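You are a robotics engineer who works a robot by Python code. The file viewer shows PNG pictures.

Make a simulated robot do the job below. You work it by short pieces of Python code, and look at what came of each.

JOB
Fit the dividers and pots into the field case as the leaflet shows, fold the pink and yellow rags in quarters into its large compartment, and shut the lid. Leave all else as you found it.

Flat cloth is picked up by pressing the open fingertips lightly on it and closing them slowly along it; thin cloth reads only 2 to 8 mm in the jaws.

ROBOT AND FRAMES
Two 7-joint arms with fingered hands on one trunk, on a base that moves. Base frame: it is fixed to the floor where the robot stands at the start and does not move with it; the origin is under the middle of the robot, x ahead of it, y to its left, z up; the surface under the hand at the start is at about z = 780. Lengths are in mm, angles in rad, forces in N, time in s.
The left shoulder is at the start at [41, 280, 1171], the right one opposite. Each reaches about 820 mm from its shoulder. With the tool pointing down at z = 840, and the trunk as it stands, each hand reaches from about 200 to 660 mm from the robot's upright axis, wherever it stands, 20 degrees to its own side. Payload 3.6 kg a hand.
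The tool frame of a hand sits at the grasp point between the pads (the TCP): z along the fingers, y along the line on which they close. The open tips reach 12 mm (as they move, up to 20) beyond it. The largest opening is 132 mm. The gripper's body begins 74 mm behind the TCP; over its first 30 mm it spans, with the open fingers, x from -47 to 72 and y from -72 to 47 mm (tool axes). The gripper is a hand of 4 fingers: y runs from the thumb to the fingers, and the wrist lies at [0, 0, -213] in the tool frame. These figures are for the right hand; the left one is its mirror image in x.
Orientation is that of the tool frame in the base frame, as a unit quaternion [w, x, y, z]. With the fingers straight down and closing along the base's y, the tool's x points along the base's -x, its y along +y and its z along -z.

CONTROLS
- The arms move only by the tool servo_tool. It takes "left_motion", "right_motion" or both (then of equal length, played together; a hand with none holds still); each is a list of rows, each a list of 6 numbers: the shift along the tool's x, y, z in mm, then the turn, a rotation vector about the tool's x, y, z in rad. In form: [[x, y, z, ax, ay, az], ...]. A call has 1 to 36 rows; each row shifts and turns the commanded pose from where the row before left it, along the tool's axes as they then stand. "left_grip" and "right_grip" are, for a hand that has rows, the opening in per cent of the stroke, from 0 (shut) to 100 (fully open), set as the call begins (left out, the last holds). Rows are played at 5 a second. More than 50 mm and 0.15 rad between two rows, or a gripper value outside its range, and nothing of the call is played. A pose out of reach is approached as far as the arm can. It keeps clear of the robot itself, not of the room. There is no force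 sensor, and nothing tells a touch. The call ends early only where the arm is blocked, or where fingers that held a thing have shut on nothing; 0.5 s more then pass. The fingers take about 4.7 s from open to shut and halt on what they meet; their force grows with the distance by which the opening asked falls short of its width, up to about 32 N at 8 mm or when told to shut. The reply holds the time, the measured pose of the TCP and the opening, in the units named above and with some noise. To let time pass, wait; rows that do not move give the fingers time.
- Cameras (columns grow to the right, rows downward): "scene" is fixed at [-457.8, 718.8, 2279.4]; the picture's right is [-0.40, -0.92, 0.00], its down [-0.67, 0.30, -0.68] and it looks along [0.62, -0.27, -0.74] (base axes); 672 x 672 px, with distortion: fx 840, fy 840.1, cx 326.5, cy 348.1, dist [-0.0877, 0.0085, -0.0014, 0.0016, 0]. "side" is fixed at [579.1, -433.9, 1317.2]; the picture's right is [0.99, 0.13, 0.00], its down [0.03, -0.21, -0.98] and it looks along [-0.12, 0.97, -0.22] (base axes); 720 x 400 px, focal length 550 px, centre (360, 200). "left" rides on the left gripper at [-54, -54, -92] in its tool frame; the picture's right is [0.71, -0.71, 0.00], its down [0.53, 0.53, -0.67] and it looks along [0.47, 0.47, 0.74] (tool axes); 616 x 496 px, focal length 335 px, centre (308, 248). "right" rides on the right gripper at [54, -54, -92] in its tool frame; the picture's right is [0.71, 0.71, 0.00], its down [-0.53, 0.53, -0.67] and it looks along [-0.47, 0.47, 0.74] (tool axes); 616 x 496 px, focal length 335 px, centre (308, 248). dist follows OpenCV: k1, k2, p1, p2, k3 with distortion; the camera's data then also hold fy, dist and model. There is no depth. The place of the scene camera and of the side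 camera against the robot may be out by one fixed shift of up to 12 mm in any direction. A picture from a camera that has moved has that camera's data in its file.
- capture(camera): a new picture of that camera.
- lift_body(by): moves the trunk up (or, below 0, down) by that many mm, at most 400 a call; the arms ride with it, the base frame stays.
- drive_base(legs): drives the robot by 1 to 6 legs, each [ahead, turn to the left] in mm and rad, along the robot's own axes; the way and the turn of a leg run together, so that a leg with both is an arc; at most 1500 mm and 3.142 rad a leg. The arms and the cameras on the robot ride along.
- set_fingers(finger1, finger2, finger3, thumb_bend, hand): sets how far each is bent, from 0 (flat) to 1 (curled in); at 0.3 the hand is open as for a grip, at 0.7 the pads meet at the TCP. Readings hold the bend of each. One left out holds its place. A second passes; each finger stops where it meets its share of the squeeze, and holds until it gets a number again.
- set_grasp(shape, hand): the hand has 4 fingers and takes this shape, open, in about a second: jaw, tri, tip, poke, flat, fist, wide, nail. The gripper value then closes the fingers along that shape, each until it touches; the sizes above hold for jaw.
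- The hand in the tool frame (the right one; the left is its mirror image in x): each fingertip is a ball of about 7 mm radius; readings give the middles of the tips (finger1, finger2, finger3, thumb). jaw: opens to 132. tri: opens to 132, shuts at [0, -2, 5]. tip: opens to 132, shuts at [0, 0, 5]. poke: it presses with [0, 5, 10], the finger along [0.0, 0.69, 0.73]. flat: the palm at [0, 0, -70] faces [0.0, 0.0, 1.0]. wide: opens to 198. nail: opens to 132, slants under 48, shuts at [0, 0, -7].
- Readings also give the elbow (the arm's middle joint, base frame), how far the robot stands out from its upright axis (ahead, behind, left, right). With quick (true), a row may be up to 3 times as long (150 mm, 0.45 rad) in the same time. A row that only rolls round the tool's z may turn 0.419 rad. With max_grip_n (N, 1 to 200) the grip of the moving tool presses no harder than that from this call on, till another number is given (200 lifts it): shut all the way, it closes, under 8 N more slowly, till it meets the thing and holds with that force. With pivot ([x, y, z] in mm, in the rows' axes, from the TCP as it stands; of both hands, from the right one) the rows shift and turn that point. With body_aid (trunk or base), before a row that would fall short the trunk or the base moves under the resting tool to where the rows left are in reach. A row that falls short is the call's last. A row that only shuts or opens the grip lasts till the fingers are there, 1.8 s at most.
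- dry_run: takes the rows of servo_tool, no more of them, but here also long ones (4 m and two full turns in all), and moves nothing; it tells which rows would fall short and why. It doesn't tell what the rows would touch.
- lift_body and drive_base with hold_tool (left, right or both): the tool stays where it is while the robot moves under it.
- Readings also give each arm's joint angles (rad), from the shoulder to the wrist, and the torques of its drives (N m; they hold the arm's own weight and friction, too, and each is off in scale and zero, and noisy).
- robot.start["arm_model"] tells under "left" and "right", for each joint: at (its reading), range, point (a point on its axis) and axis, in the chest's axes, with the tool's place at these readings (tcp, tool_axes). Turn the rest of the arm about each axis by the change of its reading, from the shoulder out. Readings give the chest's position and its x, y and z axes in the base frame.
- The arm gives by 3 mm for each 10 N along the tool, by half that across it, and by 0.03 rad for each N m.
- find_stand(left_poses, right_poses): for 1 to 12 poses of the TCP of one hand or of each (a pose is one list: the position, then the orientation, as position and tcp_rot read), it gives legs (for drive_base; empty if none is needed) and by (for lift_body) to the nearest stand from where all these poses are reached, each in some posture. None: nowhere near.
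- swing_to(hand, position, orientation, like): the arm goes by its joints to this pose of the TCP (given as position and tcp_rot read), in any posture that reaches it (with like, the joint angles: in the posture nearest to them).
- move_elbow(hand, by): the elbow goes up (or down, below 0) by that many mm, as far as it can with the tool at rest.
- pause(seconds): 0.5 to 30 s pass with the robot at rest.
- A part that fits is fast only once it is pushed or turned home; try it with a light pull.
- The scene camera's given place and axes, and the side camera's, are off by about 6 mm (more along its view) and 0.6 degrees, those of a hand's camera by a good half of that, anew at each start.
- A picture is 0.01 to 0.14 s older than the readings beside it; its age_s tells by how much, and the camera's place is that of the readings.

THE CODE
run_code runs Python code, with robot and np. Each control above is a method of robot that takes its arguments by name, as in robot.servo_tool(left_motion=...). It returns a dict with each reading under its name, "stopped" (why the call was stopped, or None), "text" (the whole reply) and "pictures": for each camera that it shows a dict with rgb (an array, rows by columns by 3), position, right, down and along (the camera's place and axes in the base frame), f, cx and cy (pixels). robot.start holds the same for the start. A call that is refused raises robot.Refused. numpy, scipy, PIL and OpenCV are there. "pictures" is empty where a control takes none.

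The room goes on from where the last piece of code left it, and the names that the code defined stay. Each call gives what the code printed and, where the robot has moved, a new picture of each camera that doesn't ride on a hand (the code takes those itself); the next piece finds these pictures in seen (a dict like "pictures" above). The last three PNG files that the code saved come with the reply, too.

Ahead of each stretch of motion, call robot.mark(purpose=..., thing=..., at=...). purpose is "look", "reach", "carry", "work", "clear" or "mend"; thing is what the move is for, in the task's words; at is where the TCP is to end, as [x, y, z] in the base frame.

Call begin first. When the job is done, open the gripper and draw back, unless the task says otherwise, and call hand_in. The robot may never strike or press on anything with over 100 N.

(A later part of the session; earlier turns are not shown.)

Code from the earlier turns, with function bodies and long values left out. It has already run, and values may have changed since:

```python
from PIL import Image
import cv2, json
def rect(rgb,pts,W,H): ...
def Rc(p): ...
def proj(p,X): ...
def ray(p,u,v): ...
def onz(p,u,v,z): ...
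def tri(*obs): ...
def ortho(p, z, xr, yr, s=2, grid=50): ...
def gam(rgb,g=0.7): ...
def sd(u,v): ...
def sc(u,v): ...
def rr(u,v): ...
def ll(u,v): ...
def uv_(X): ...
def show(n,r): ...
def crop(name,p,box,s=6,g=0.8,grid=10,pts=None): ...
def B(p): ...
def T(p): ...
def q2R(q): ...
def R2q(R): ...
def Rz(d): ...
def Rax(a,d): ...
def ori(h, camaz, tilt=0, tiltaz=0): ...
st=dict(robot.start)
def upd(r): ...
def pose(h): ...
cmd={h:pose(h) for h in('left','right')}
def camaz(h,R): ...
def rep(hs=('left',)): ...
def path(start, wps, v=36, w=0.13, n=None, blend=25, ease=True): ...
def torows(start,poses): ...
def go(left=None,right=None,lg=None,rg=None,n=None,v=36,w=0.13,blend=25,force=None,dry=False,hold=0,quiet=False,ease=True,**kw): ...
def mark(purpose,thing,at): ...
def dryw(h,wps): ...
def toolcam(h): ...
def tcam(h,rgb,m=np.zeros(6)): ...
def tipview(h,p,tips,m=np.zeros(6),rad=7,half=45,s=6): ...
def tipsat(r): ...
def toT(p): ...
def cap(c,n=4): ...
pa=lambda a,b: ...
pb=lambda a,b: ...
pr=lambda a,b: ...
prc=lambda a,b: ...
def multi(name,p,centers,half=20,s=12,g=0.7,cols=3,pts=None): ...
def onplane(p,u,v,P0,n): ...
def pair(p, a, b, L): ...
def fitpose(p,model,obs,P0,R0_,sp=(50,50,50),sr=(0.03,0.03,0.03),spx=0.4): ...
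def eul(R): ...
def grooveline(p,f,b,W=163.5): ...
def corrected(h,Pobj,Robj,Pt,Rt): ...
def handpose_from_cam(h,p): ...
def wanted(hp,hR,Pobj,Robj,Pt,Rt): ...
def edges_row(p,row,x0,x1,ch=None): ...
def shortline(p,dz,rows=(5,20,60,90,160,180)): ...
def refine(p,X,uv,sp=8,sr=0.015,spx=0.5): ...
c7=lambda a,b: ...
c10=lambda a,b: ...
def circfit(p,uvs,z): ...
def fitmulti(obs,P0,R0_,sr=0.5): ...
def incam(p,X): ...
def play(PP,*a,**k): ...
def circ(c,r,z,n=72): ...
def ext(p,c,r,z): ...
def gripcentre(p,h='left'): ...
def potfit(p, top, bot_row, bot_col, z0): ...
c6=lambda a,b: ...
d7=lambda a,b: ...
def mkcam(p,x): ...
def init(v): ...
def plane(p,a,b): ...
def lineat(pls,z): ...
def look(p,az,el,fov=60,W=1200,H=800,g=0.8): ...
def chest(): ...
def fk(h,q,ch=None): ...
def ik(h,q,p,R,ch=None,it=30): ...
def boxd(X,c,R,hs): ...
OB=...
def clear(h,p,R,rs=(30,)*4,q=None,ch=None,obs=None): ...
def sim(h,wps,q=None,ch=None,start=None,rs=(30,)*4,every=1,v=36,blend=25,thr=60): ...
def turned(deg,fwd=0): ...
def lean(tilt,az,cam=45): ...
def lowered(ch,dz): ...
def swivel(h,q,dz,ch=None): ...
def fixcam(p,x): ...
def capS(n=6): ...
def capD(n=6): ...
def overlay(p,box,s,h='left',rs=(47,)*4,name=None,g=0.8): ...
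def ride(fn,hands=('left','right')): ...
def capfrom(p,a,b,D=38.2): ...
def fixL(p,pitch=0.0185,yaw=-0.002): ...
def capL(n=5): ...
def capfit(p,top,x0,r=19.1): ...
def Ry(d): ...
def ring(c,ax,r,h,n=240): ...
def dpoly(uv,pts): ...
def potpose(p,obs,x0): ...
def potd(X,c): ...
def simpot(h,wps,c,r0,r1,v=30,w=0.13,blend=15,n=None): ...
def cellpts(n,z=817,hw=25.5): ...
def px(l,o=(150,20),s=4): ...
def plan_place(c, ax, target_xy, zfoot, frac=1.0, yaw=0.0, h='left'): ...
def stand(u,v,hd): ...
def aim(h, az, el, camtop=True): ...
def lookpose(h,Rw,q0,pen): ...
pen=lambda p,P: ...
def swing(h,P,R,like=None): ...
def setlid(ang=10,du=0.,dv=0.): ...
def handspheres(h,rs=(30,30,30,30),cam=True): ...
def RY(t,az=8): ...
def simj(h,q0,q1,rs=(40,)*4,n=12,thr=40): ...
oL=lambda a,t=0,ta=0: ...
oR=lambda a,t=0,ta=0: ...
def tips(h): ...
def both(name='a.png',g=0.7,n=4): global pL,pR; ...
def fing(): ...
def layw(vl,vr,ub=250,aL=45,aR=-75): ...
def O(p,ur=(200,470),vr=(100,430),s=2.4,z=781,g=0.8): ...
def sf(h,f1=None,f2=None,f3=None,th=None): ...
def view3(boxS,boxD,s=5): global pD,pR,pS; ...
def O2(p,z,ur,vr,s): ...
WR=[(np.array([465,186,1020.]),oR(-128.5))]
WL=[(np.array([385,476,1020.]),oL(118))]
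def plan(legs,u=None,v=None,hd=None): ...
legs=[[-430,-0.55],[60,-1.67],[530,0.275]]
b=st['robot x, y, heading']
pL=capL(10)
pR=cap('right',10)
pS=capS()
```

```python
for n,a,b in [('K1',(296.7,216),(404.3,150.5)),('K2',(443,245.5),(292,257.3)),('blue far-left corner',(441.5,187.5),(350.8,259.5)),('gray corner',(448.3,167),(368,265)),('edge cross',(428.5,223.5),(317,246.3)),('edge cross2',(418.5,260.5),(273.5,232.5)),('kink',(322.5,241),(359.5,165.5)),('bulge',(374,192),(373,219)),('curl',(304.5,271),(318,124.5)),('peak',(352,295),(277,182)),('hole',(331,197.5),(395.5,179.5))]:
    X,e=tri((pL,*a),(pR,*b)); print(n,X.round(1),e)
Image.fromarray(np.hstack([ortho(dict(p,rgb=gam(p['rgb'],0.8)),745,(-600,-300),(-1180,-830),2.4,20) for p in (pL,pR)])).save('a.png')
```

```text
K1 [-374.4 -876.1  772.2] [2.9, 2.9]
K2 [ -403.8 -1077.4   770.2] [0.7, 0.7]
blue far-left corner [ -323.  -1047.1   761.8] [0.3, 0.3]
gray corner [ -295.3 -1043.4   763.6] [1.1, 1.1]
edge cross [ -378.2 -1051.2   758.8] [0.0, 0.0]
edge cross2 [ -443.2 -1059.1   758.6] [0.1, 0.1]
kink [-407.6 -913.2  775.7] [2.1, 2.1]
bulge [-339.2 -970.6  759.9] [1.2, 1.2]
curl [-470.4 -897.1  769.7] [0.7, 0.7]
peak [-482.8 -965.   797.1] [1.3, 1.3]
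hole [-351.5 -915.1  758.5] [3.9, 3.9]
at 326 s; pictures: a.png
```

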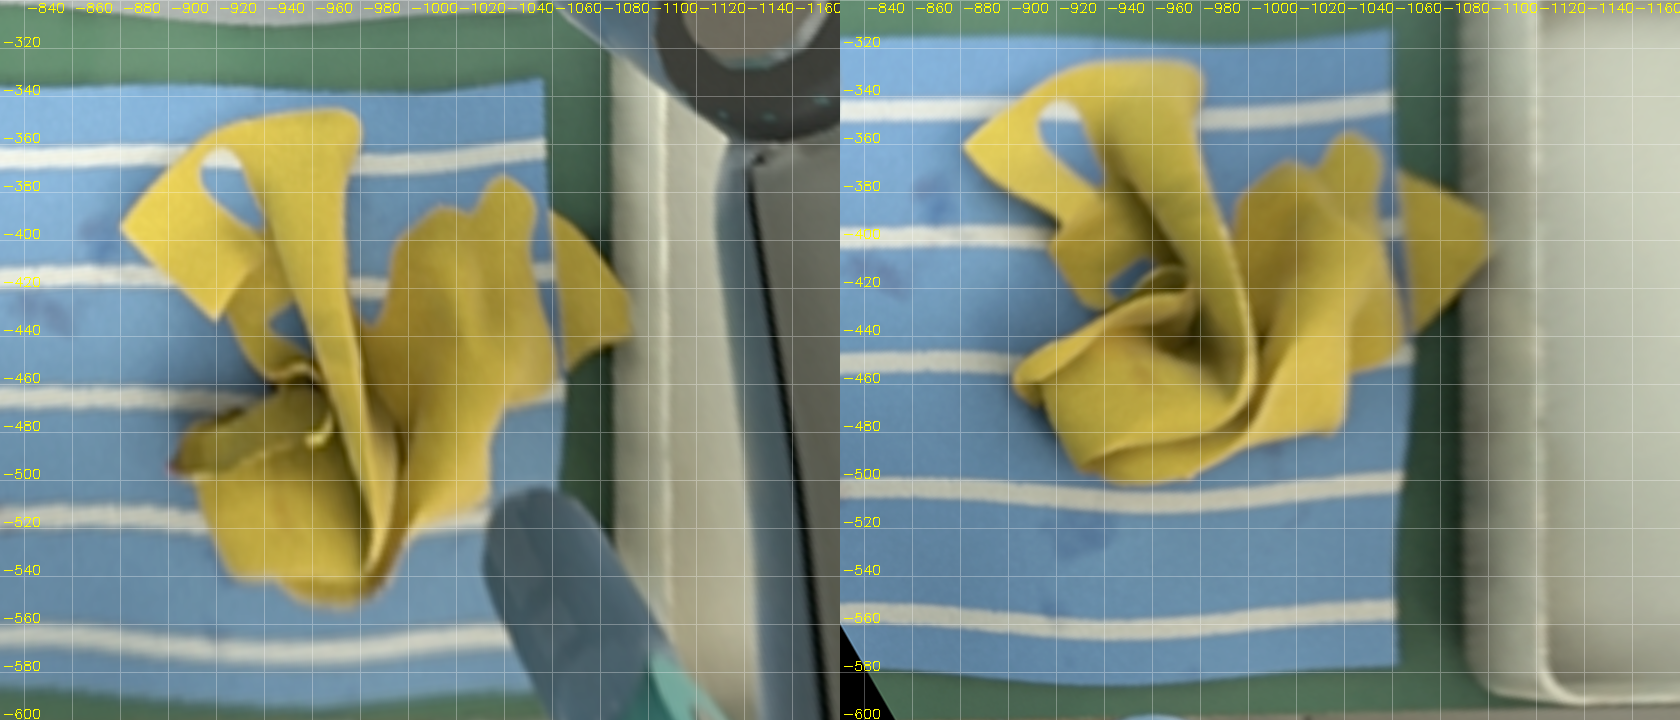

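```python
Image.fromarray(np.hstack([ortho(dict(p,rgb=gam(p['rgb'],0.8)),757,(-700,-100),(-1250,-700),1.3,50) for p in (pL,pR)])).save('a.png')
OBmain=dict(OB)
G1=np.array([-376,-908,771.]); G2=np.array([-411,-1050,771.])
for (u,v,hd) in [(-392,-520,-104.5),(-388,-535,-104.5)]:
    ch,f=stand(u,v,hd); print('stand',u,v,hd,f(cmd['left'])[0],f(cmd['right'])[0])
    ql=sim('left',[(G2+[15,0,70],oL(-130)),(G2,oL(-130))],ch=ch,start=f(cmd['left']),every=4,thr=0)
    qr=sim('right',[(G1+[0,15,70],oR(132)),(G1,oR(132))],ch=ch,start=f(cmd['right']),every=3,thr=0)
    PL=fk('left',ql,ch)[2]; PR=fk('right',qr,ch)[2]
    t=np.linspace(0,1,12)[:,None]; a=np.vstack([PL[5]+(PL[3]-PL[5])*t,PL[5]+(G2-PL[5])*t*0.65]); c=np.vstack([PR[5]+(PR[3]-PR[5])*t,PR[5]+(G1-PR[5])*t*0.65])
    print('min axis distance',np.linalg.norm(a[:,None]-c[None],axis=-1).min())
```

```text
stand -392 -520 -104.5 [-334.2 -977.2 1020.6] [-615.4 -870.8 1020.2]
0 [-336. -979. 1015.] elb [ -51. -933. 1230.] q [1.56, 0.94, -1.28, 1.87, -1.42, 1.55, 2.08] e0.000 {}
4 [-351. -997.  973.] elb [ -68. -940. 1203.] q [1.49, 0.86, -1.31, 1.78, -1.51, 1.51, 1.55] e0.000 {}
8 [ -365. -1014.   930.] elb [ -87. -944. 1178.] q [1.43, 0.78, -1.35, 1.66, -1.58, 1.45, 1.0] e0.000 {}
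12 [ -380. -1031.   888.] elb [-109. -945. 1154.] q [1.39, 0.69, -1.39, 1.52, -1.63, 1.39, 0.44] e0.000 {}
16 [ -395. -1048.   845.] elb [-135. -943. 1130.] q [1.35, 0.58, -1.43, 1.35, -1.66, 1.33, -0.14] e0.000 {}
19 [ -411. -1050.   771.] elb [-168. -931. 1087.] q [1.26, 0.43, -1.48, 1.13, -1.72, 1.22, -0.26] e0.000 {}
0 [-602. -872. 1010.] elb [-854. -735. 1263.] q [1.72, 0.85, -1.45, 1.95, 1.79, -1.41, 0.09] e0.000 {}
3 [-521. -880.  950.] elb [-786. -782. 1227.] q [1.67, 0.57, -1.5, 1.83, 1.67, -1.34, 0.08] e0.000 {}
6 [-440. -887.  889.] elb [-706. -806. 1183.] q [1.63, 0.27, -1.56, 1.59, 1.59, -1.28, -0.02] e0.000 {}
9 [-376. -897.  820.] elb [-631. -802. 1132.] q [1.55, -0.01, -1.62, 1.26, 1.54, -1.22, -0.2] e0.000 {}
11 [-376. -908.  771.] elb [-615. -792. 1099.] q [1.46, -0.09, -1.68, 1.08, 1.51, -1.17, -0.29] e0.000 {}
min axis distance 117.23342594098962
stand -388 -535 -104.5 [-330.2 -992.2 1020.6] [-611.4 -885.8 1020.2]
0 [-332. -994. 1015.] elb [ -47. -948. 1230.] q [1.56, 0.94, -1.28, 1.87, -1.42, 1.55, 2.09] e0.000 {}
4 [ -348. -1008.   973.] elb [ -64. -955. 1203.] q [1.49, 0.86, -1.31, 1.79, -1.51, 1.51, 1.56] e0.000 {}
8 [ -363. -1021.   930.] elb [ -83. -959. 1178.] q [1.44, 0.78, -1.35, 1.69, -1.59, 1.45, 1.03] e0.000 {}
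12 [ -379. -1035.   888.] elb [-104. -960. 1154.] q [1.39, 0.69, -1.4, 1.56, -1.64, 1.39, 0.48] e0.000 {}
16 [ -394. -1048.   845.] elb [-129. -958. 1131.] q [1.35, 0.59, -1.44, 1.41, -1.67, 1.32, -0.08] e0.000 {}
19 [ -411. -1050.   771.] elb [-161. -946. 1087.] q [1.26, 0.44, -1.49, 1.2, -1.73, 1.22, -0.2] e0.000 {}
0 [-598. -886. 1010.] elb [-850. -750. 1264.] q [1.72, 0.85, -1.45, 1.96, 1.79, -1.41, 0.09] e0.000 {}
3 [-518. -889.  949.] elb [-785. -796. 1228.] q [1.67, 0.58, -1.51, 1.86, 1.67, -1.33, 0.1] e0.000 {}
6 [-439. -891.  889.] elb [-707. -820. 1185.] q [1.63, 0.29, -1.56, 1.65, 1.58, -1.28, 0.02] e0.000 {}
9 [-376. -898.  820.] elb [-635. -818. 1134.] q [1.55, 0.02, -1.63, 1.34, 1.52, -1.22, -0.14] e0.000 {}
11 [-376. -908.  771.] elb [-621. -809. 1102.] q [1.46, -0.05, -1.69, 1.18, 1.49, -1.16, -0.22] e0.000 {}
min axis distance 121.72915329666903
at 326 s; pictures: a.png
```

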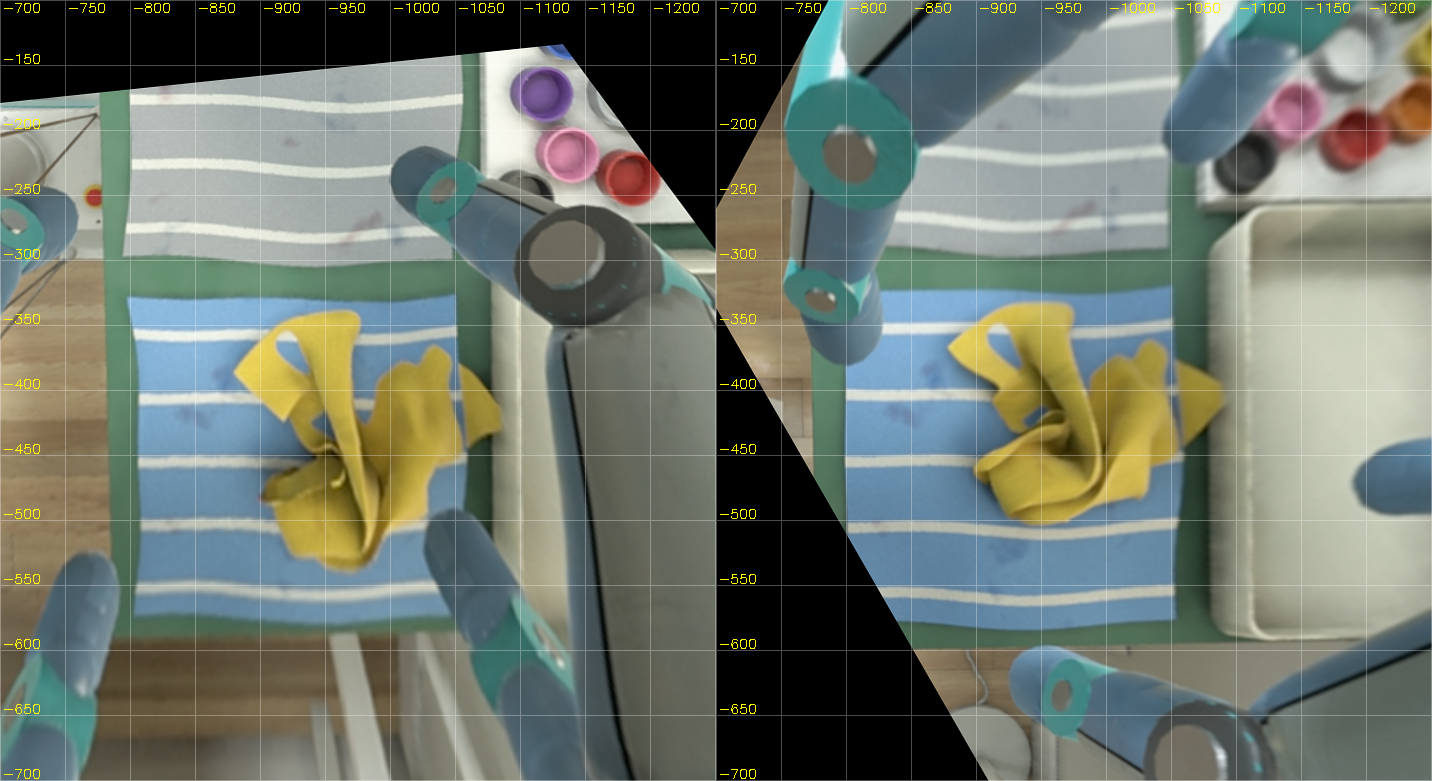

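```python
r=ride(lambda: robot.drive_base(legs=[[75,-0.26]]))
b=st['robot x, y, heading']; print(T(np.r_[b[:2],0]),np.degrees(b[2])-20)
for h in ('left','right'):
    r=upd(robot.set_grasp(shape='tip',hand=h)); print(st[h+'_fingertips'],st[h+'_bend'])
RG1=oR(132,5,-90); RG2=oL(-130)
WL=[(G2+[12,5,130],oL(-110)),(G2+[0,0,62],RG2)]; WR=[(G1+[-30,15,130],oR(128,3,-90)),(G1+[0,4,60],RG1)]
r=go(left=WL,right=WR,dry=True,v=24)
```

```text
base [-179.1, -626.6, -1.482] stopped None t 328.3
[-382.6 -527.6    0. ] -104.912345238388
[[-95.1, -0.1, -7.9], [0.2, 72.0, 5.1], [94.6, -0.2, -9.0], [0.5, -72.8, 5.3]] [0.07, 0.3, 0.06, 0.31]
[[95.6, 0.6, -8.5], [0.2, 73.4, 5.2], [-91.0, 0.0, -4.6], [-0.4, -72.0, 6.2]] [0.07, 0.3, 0.1, 0.3]
every row is in reach
left fingertips at the last pose, as now bent (base frame): [[12.0, -1212.0, 842.0], [39.0, -1094.0, 828.0], [-68.0, -1037.0, 841.0], [-94.0, -1155.0, 827.0]]
right fingertips at the last pose, as now bent (base frame): [[-71.0, -890.0, 835.0], [27.0, -961.0, 831.0], [-18.0, -1068.0, 849.0], [-112.0, -1003.0, 829.0]]
at 330 s; pictures: scene, side
```

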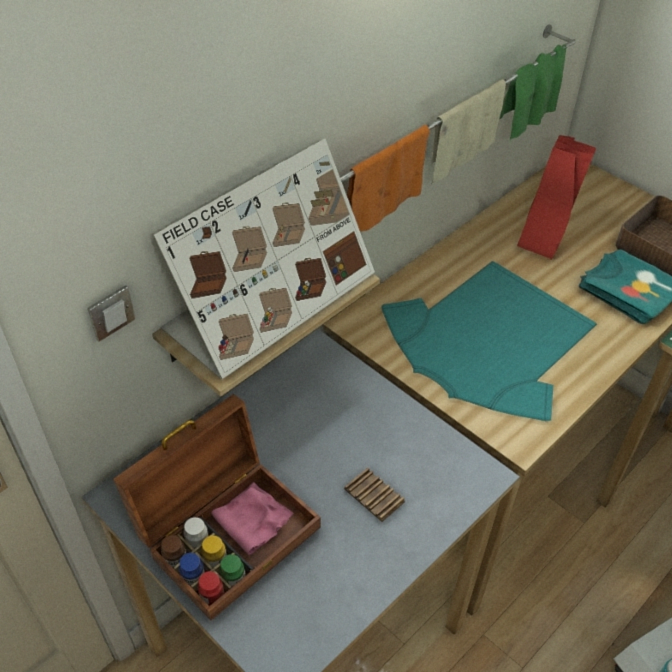

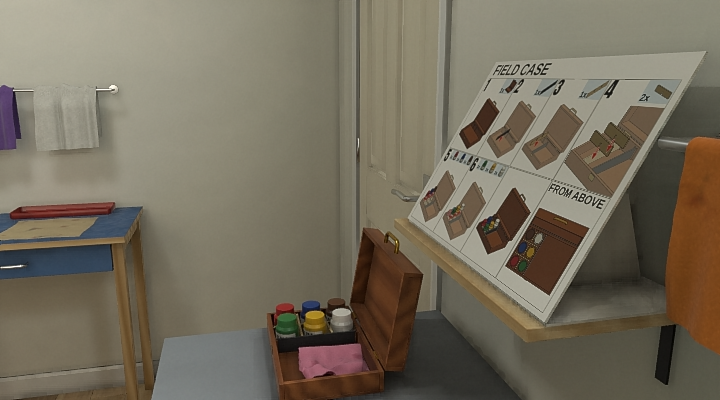

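```python
def hs2(h,r=22,side=True):
    S=[]; t=np.linspace(0,1,9)[:,None]
    for d in ([1,0,0],[-1,0,0]):
        d=np.array(d,float); a=d*32+[0,0,-72]; b=d*95+[0,0,-8]; S+=[np.r_[x,8.5] for x in a+(b-a)*t]
    for d in ([0,1,0],[0,-1,0]):
        d=np.array(d,float); pts=[d*32+[0,0,-72],d*(53+0.5*(r-32))+[0,0,-30],d*(r+11)+[0,0,-6],d*r+[0,0,5]]
        for a,b in zip(pts[:-1],pts[1:]): S+=[np.r_[x,8.5] for x in a+(b-a)*t[::2]]
    s=-1 if h=='left' else 1
    S+=[[0,0,-95,47],[0,0,-140,42],[0,0,-175,42],[0,0,-213,55],[s*54,-54,-98,22],[s*38,-38,-105,14]]
    return np.array(S,float)
def gap(WL,WR,v=24,rl=22,rr=22,n=None,start=None,blend=25):
    s=start or cmd
    n=n or max(len(path(s['left'],WL,v)),len(path(s['right'],WR,v)))
    out=[]
    for i,((pl,Rl),(pr,Rr)) in enumerate(zip(path(s['left'],WL,v,n=n,blend=blend),path(s['right'],WR,v,n=n,blend=blend))):
        A=hs2('left',rl(i) if callable(rl) else rl);Bq=hs2('right',rr(i) if callable(rr) else rr)
        d=np.linalg.norm((pl+A[:,:3]@Rl.T)[:,None]-(pr+Bq[:,:3]@Rr.T)[None],axis=-1)-A[:,3][:,None]-Bq[:,3][None]
        k=np.unravel_index(d.argmin(),d.shape); out.append((round(d.min()),int(k[0]),int(k[1])))
    print(out)
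f=lambda i:max(22,73-2.6*i)
gap(WL,WR,rl=f,rr=f)
WL=[(G2+[10,-5,135],oL(-130)),(G2+[0,0,62],RG2)]; WR=[(G1+[-50,70,150],oR(128,3,-90)),(G1+[0,8,60],RG1)]
gap(WL,WR,rl=f,rr=f)
```

```text
[(134, 27, 27), (125, 27, 27), (113, 8, 27), (99, 8, 27), (87, 8, 27), (78, 8, 27), (66, 8, 16), (44, 8, 16), (23, 8, 16), (4, 8, 16), (-9, 8, 16), (-10, 7, 15), (1, 6, 15), (10, 6, 15), (14, 6, 14), (16, 5, 14), (19, 5, 15), (20, 5, 15)]
[(136, 27, 27), (128, 27, 27), (122, 27, 27), (115, 8, 27), (107, 8, 27), (102, 8, 27), (90, 8, 17), (71, 8, 17), (54, 8, 17), (38, 8, 17), (26, 8, 17), (16, 8, 17), (10, 8, 17), (5, 8, 17), (3, 8, 17), (1, 8, 16), (-1, 8, 15), (-3, 8, 15), (6, 7, 15), (15, 6, 15), (20, 5, 15)]
at 330 s; pictures: none, as the robot has not moved
```

```python
WL=[(G2+[12,0,140],oL(-95)),(G2+[0,0,62],RG2)]; WR=[(G1+[-10,60,150],oR(130,3,-90)),(G1+[0,14,60],RG1)]
gap(WL,WR,rl=f,rr=f)
def timed(h,wps,fr,n,v=24):
    m=int(round(n*fr)); P=path(cmd[h],wps,v,n=m); return P+[P[-1]]*(n-m)
n=20; PP={'left':timed('left',WL,1,n),'right':timed('right',WR,0.8,n)}
def gapP(PP,rl,rr):
    out=[]
    for i,((pl,Rl),(pr,Rr)) in enumerate(zip(PP['left'],PP['right'])):
        A=hs2('left',rl(i));Bq=hs2('right',rr(i))
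        d=np.linalg.norm((pl+A[:,:3]@Rl.T)[:,None]-(pr+Bq[:,:3]@Rr.T)[None],axis=-1)-A[:,3][:,None]-Bq[:,3][None]; out.append(round(d.min()))
    print(out)
gapP(PP,f,f)
```

```text
[(133, 27, 27), (120, 27, 27), (108, 27, 27), (97, 27, 27), (89, 27, 27), (82, 8, 17), (59, 8, 17), (39, 8, 17), (27, 8, 17), (27, 8, 17), (35, 7, 17), (46, 6, 17), (48, 6, 17), (41, 6, 17), (33, 6, 17), (27, 6, 17), (23, 6, 16), (21, 6, 15)]
[131, 115, 101, 88, 78, 72, 52, 37, 36, 46, 46, 43, 43, 44, 43, 39, 37, 33, 24, 21]
at 330 s; pictures: none, as the robot has not moved
```

```python
mark('reach','yellow rag',G2)
r=play(PP,lg=22,rg=22); fing()
both(g=0.9)
def tipov(h,p,z,ur,vr,s):
    im=ortho(dict(p,rgb=gam(p['rgb'],0.8)),z,ur,vr,s,20)
    for x in tips(h): cv2.circle(im,(int((vr[1]-x[1])*s),int((ur[1]-x[0])*s)),int(7*s),(255,0,255),1)
    return im
Image.fromarray(np.hstack([tipov('left',pL,759,(-500,-320),(-1120,-940),4.5),tipov('right',pR,762,(-470,-290),(-1010,-830),4.5)])).save('b.png')
```

```text
left T [ -409.9 -1046.5   831.2] az -130.6 z [0.012, -0.003, -1.0] w 29.3 err [ 1.1  3.5 -1.8] 0.017 j [1.35, 0.51, -1.44, 1.29, -1.68, 1.33, -0.18] elb [-149.8 -946.9 1121. ]
right T [-377.1 -896.9  835.5] az 131.6 z [0.002, -0.087, -0.996] w 29.4 err [-1.1 -2.9  4.5] 0.010 j [1.6, 0.06, -1.64, 1.44, 1.46, -1.19, -0.04] elb [-639.5 -810.1 1153.1]
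t 334.6 stopped None
left [[-94.4, 0.3, -8.2], [0.0, 21.1, 5.0], [93.4, 0.0, -6.4], [0.2, -21.0, 4.3]] [14.2, 4.4, 4.3, 0.8, -0.0, -0.1, 0.1]
right [[92.4, -0.4, -6.2], [-0.9, 20.5, 5.1], [-90.2, -0.4, -4.1], [0.7, -21.4, 4.9]] [9.3, 2.7, 4.4, 0.1, 0.0, 0.0, 0.2]
at 335 s; pictures: scene, side, a.png, b.png
```

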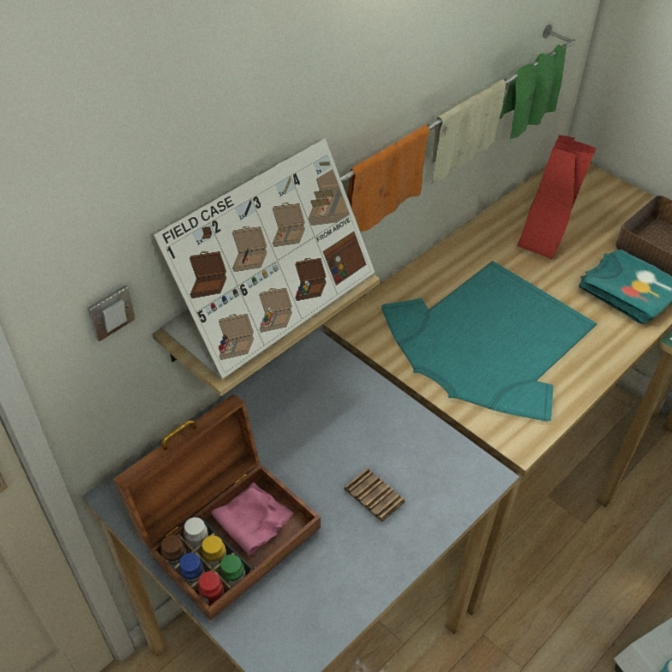

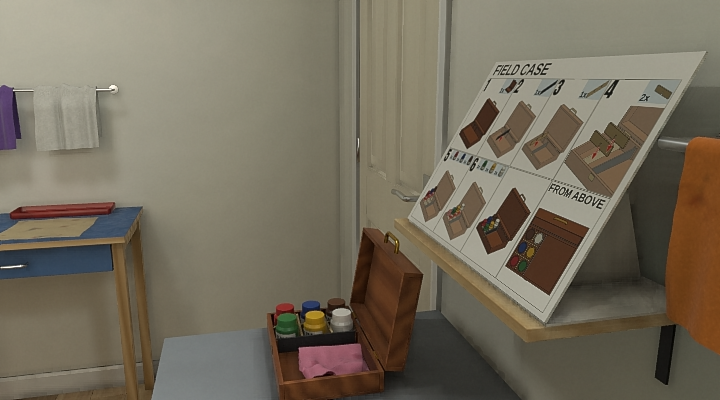

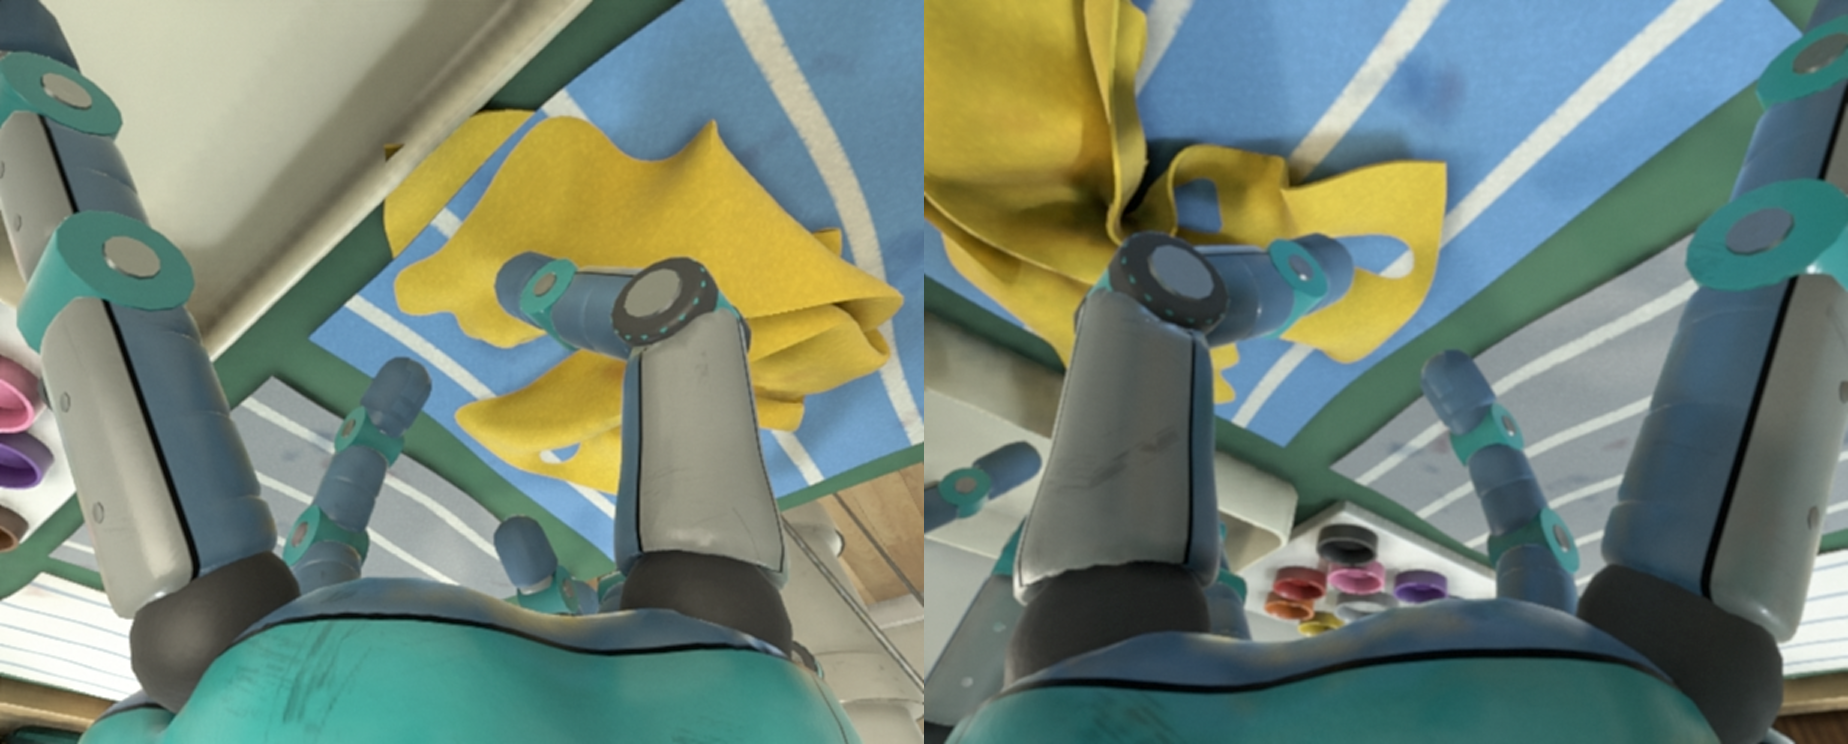

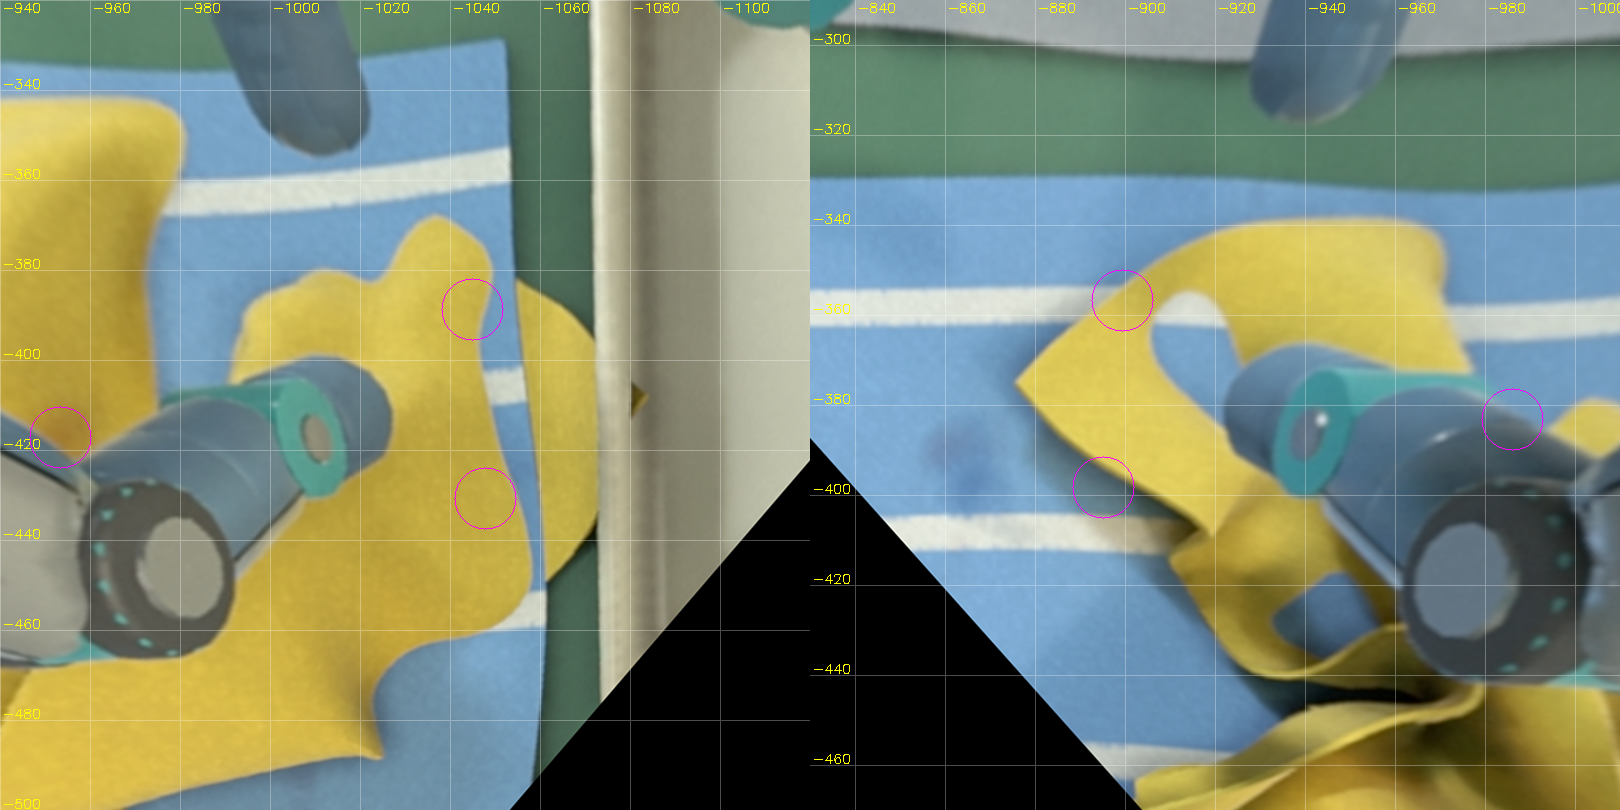

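```python
G2=np.array([-416,-1058,779.]); G1=np.array([-376,-906,772.5])
WL=[(G2+[0,0,25],RG2),(G2,RG2)]; WR=[(G1+[0,0,25],RG1),(G1,RG1)]
gap(WL,WR,v=14)
r=go(left=WL,right=WR,v=14); fing()
both(g=0.9)
```

```text
[(22, 5, 15), (24, 5, 15), (25, 5, 15), (26, 5, 15), (26, 5, 15), (26, 6, 15)]
left T [ -415.5 -1054.7   777.5] az -130.6 z [0.012, -0.003, -1.0] w 29.3 err [ 0.5  3.3 -1.5] 0.017 j [1.28, 0.41, -1.47, 1.12, -1.72, 1.25, -0.26] elb [-171.8 -936.6 1090.1]
right T [-376.4 -909.9  776.6] az 131.4 z [0.004, -0.086, -0.996] w 29.3 err [-0.4 -3.9  4.1] 0.013 j [1.5, -0.03, -1.72, 1.25, 1.42, -1.11, -0.13] elb [-622.9 -802.6 1113.9]
t 336.2 stopped None
left [[-94.4, 0.3, -8.2], [0.0, 21.1, 5.0], [93.4, 0.0, -6.4], [0.2, -21.0, 4.3]] [14.5, 3.9, 3.8, 0.8, -0.0, -0.1, 0.1]
right [[92.4, -0.4, -6.2], [-0.9, 20.5, 5.1], [-90.2, -0.4, -4.1], [0.7, -21.4, 4.9]] [8.9, 1.6, 3.9, -0.2, 0.0, 0.1, 0.1]
at 336 s; pictures: scene, side, a.png
```

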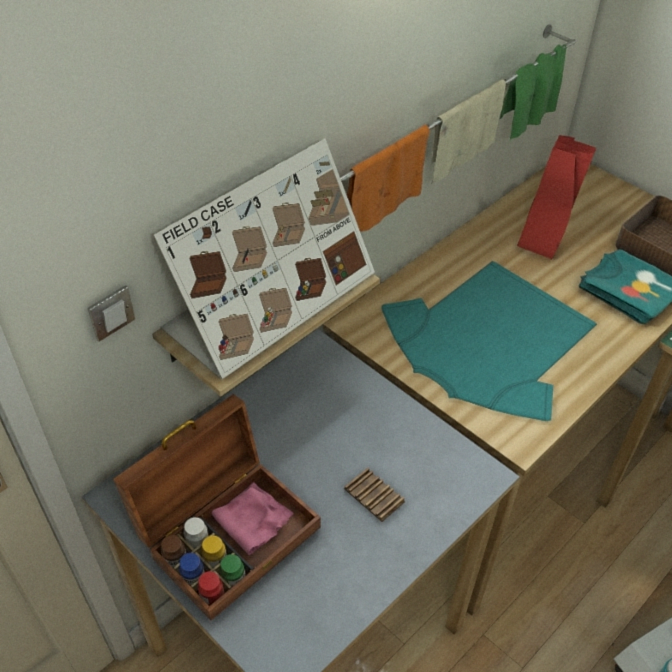

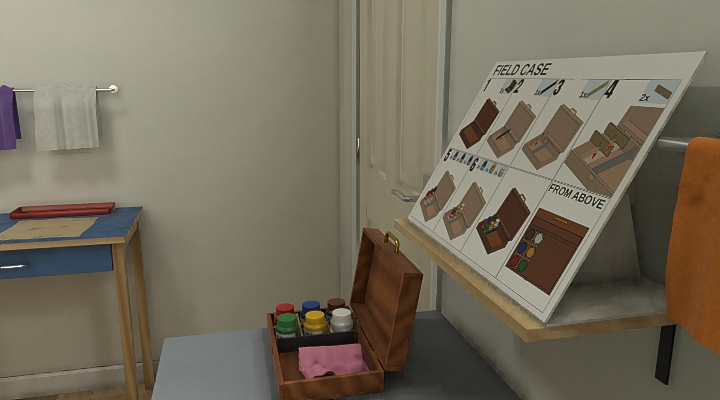

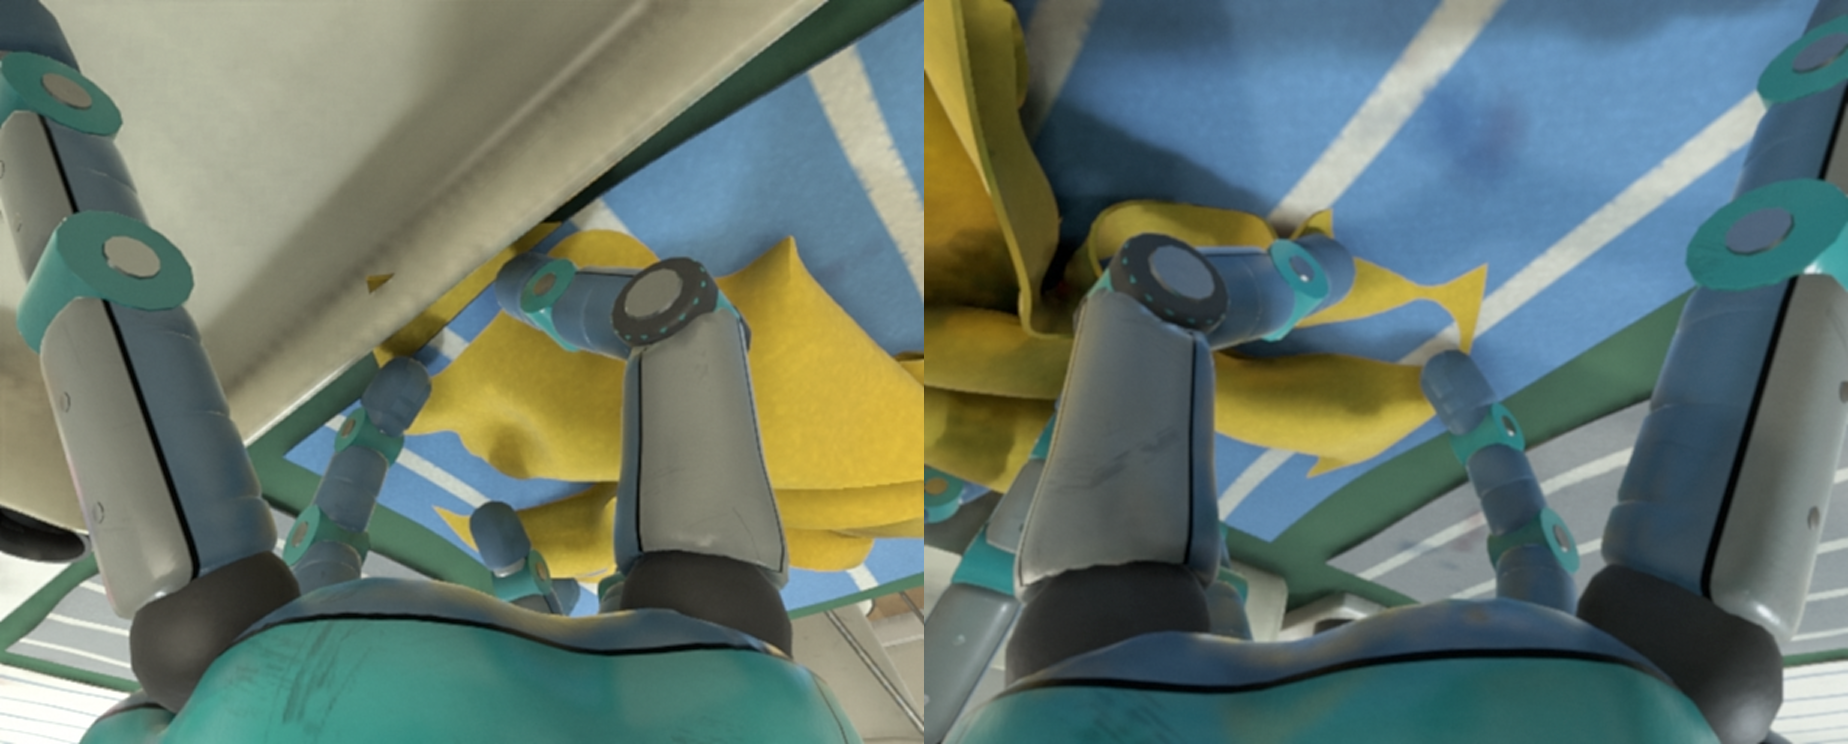

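```python
G2=np.array([-416,-1058,771.]); G1=np.array([-376,-906,765.])
r=go(left=[(G2,RG2)],right=[(G1,RG1)],n=3); fing()
both(g=0.9)
```

```text
left T [ -415.3 -1054.7   774.7] az -130.5 z [0.012, -0.009, -1.0] w 30.4 err [0.7 3.3 3.7] 0.017 j [1.27, 0.4, -1.47, 1.1, -1.72, 1.24, -0.26] elb [-172.5 -935.5 1088. ]
right T [-376.1 -909.3  774.3] az 131.4 z [0.001, -0.09, -0.996] w 30.6 err [-0.1 -3.3  9.3] 0.013 j [1.49, -0.03, -1.72, 1.24, 1.41, -1.11, -0.13] elb [-621.9 -801.6 1112. ]
t 337.1 stopped None
left [[-94.4, 0.3, -8.2], [0.9, 22.1, 5.3], [93.4, 0.0, -6.4], [0.2, -21.0, 4.3]] [11.3, 2.7, 2.1, 0.6, 0.0, -0.2, 0.0]
right [[92.4, -0.4, -6.2], [-0.9, 20.5, 5.1], [-90.2, -0.4, -4.1], [0.7, -21.4, 4.9]] [6.4, 1.1, 2.0, -0.8, -0.1, 0.6, 0.1]
at 337 s; pictures: scene, side, a.png
```

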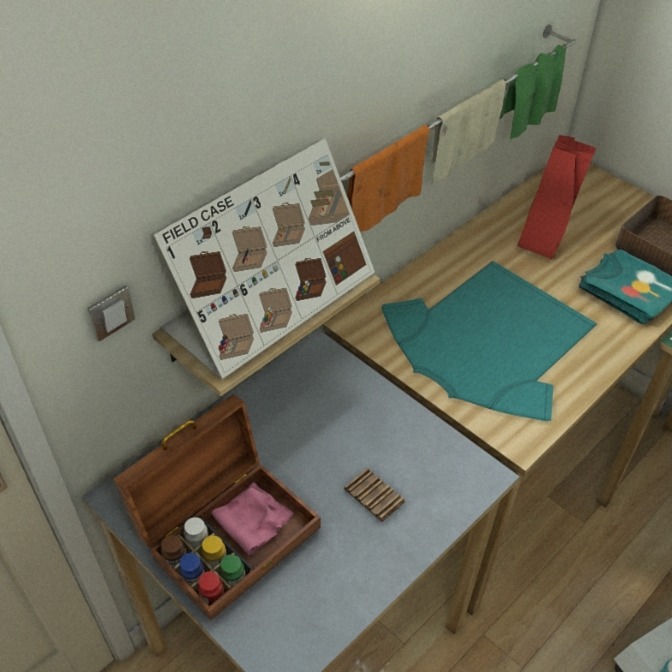

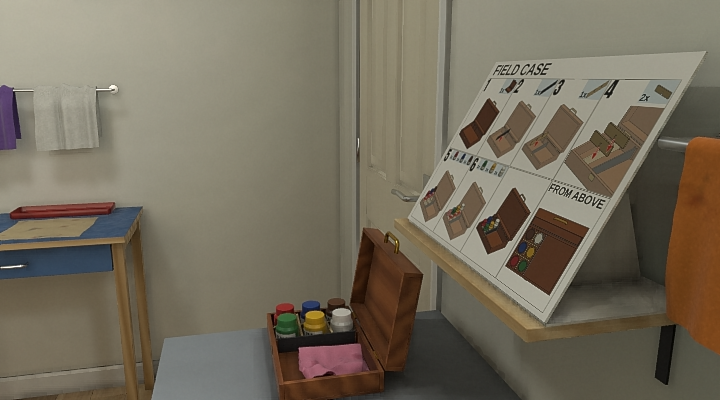

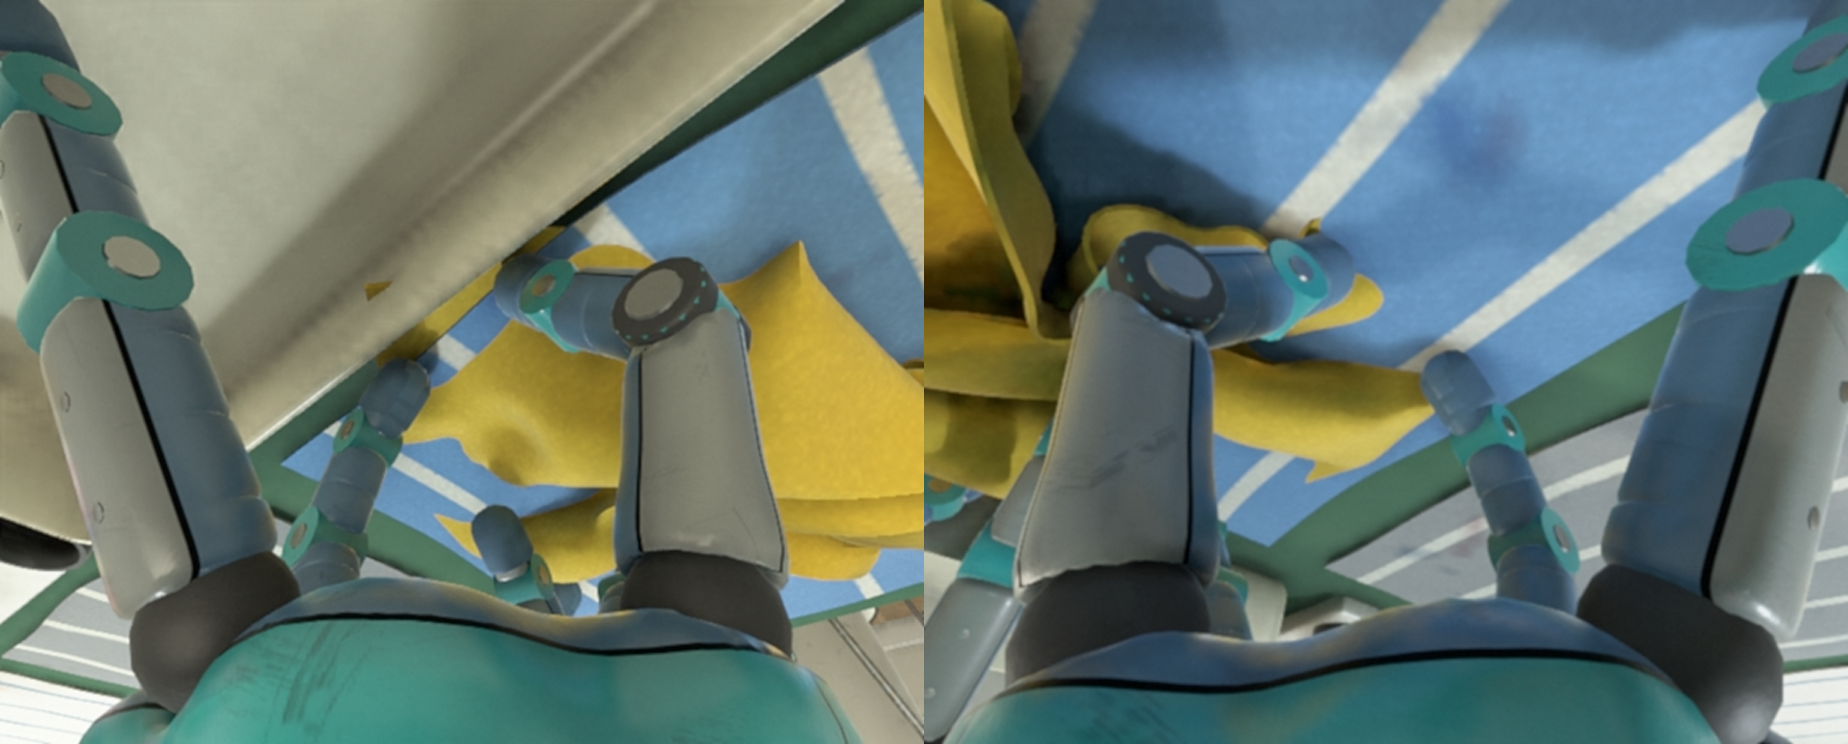

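```python
mark('work','yellow rag',G2)
G2=np.array([-416,-1058,773.2]); G1=np.array([-376,-906,767.2])
PP={'left':[(G2,RG2)]*7,'right':[(G1,RG1)]*7}
r=play(PP,lg=0,rg=0,force=30); fing()
both(g=0.9)
```

```text
left T [ -414.8 -1054.4   771.8] az -130.6 z [0.012, -0.003, -1.0] w 16.1 err [ 1.2  3.6 -1.4] 0.017 j [1.27, 0.4, -1.48, 1.1, -1.72, 1.24, -0.26] elb [-172.2 -935.5 1086.9]
right T [-376.2 -908.3  772. ] az 131.5 z [0.003, -0.082, -0.997] w 10.1 err [-0.2 -2.3  4.8] 0.012 j [1.49, -0.03, -1.72, 1.24, 1.42, -1.11, -0.13] elb [-622.5 -801.4 1110.9]
t 338.4 stopped stopped in row 6 (right hand): the held thing left the tool; the commanded pose is now the measured one
time_s: 338.4
left_position: [-29.2, -1132.7, 771.8]
left_tcp_rot: [0.005, 0.542, 0.841, 0.004]
left_gripper_width: 16.1
left_shape: tip
left_bend: [0.14, 0.75, 0.15, 0.67]
left_fingertips: [[-87.4, 0.1, -2.2], [0.1, 2.3, -3.4], [87.2, 0.4, -2.2], [0.3, -4.0, 0.0]]
left_joint angles: [1.272, 0.4, -1.475, 1.103, -1.724, 1.241, -0.262]
left_joint torques: [14.71, 3.19, 3.72, 0.32, 0.01, 0.02, -0.02]
left_elbow: [158.1, -938.0, 1086.9]
right_position: [-42.9, -982.2, 772.0]
right_tcp_rot: [0.035, 0.598, 0.8, -0.021]
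right_gripper_width: 10.1
right_shape: tip
right_bend: [0.15, 0.76, 0.18, 0.68]
right_fingertips: [[85.7, -0.3, -2.4], [0.4, 1.2, -3.5], [-84.7, -0.6, -1.6], [-0.3, -6.5, 0.1]]
right_joint angles: [1.487, -0.031, -1.723, 1.243, 1.415, -1.107, -0.133]
right_joint torques: [9.13, 2.42, 3.99, -0.87, -0.16, 0.05, 0.1]
right_elbow: [-310.9, -966.0, 1110.9]
left joints allow a turn about the tool's z of: [2.618, -3.316]
right joints allow a turn about the tool's z of: [3.316, -2.793]
trunk travel left (down, up): [-441.0, 234.0]
robot x, y, heading: [-179.1, -626.6, -1.482]
stands out: [610.0, 260.0, 380.0, 360.0]
chest position: [-178.3, -630.5, 1164.3]
chest axes: [[0.091, -0.9956, -0.024], [0.9958, 0.091, 0.0001], [0.0021, -0.0239, 0.9997]]
stopped in row 6 (right hand): the held thing left the tool; the commanded pose is now the measured one
Traceback (most recent call last):
  File "code220", line 4, in <module>
    r=play(PP,lg=0,rg=0,force=30); fing()
  File "code67", line 5, in play
    if r.get('stopped'): raise RuntimeError('stopped: '+str(r['stopped']))
                         ^^^^^^^^^^^^^^^^^^^^^^^^^^^^^^^^^^^^^^^^^^^^^^^^^
RuntimeError: stopped: stopped in row 6 (right hand): the held thing left the tool; the commanded pose is now the measured one
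at 338 s; pictures: scene, side
```

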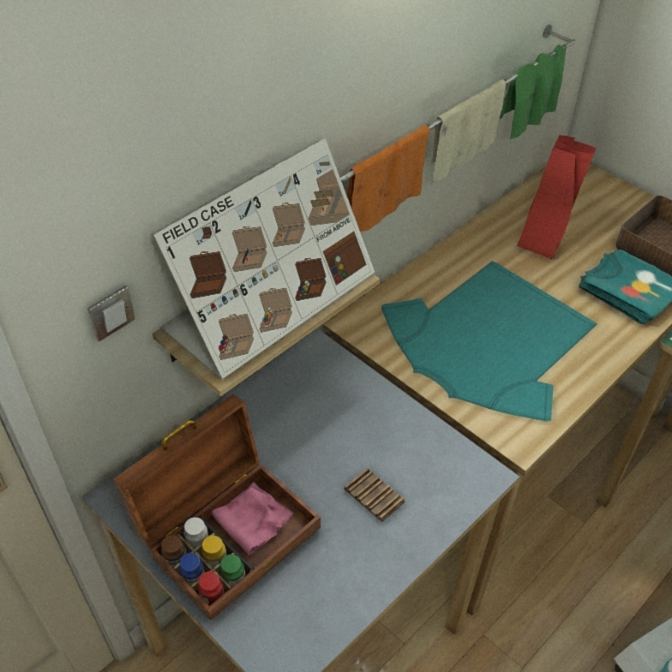

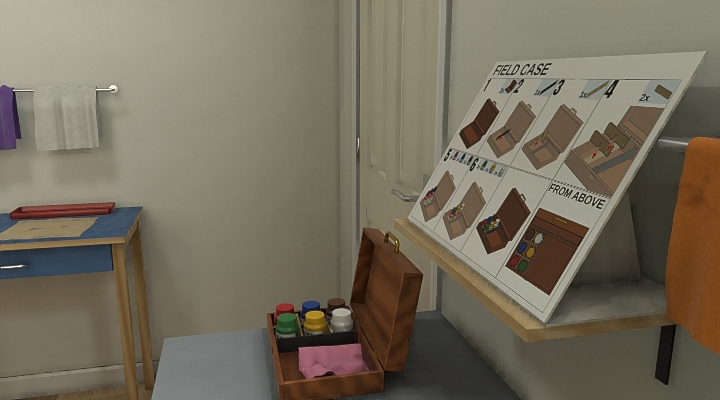

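```python
both(g=0.9,n=6)
Image.fromarray(np.hstack([crop(None,pL,(220,140,420,330),4,0.7),crop(None,pR,(200,140,400,330),4,0.7)])).save('b.png')
```

```text
at 339 s; pictures: a.png, b.png
```

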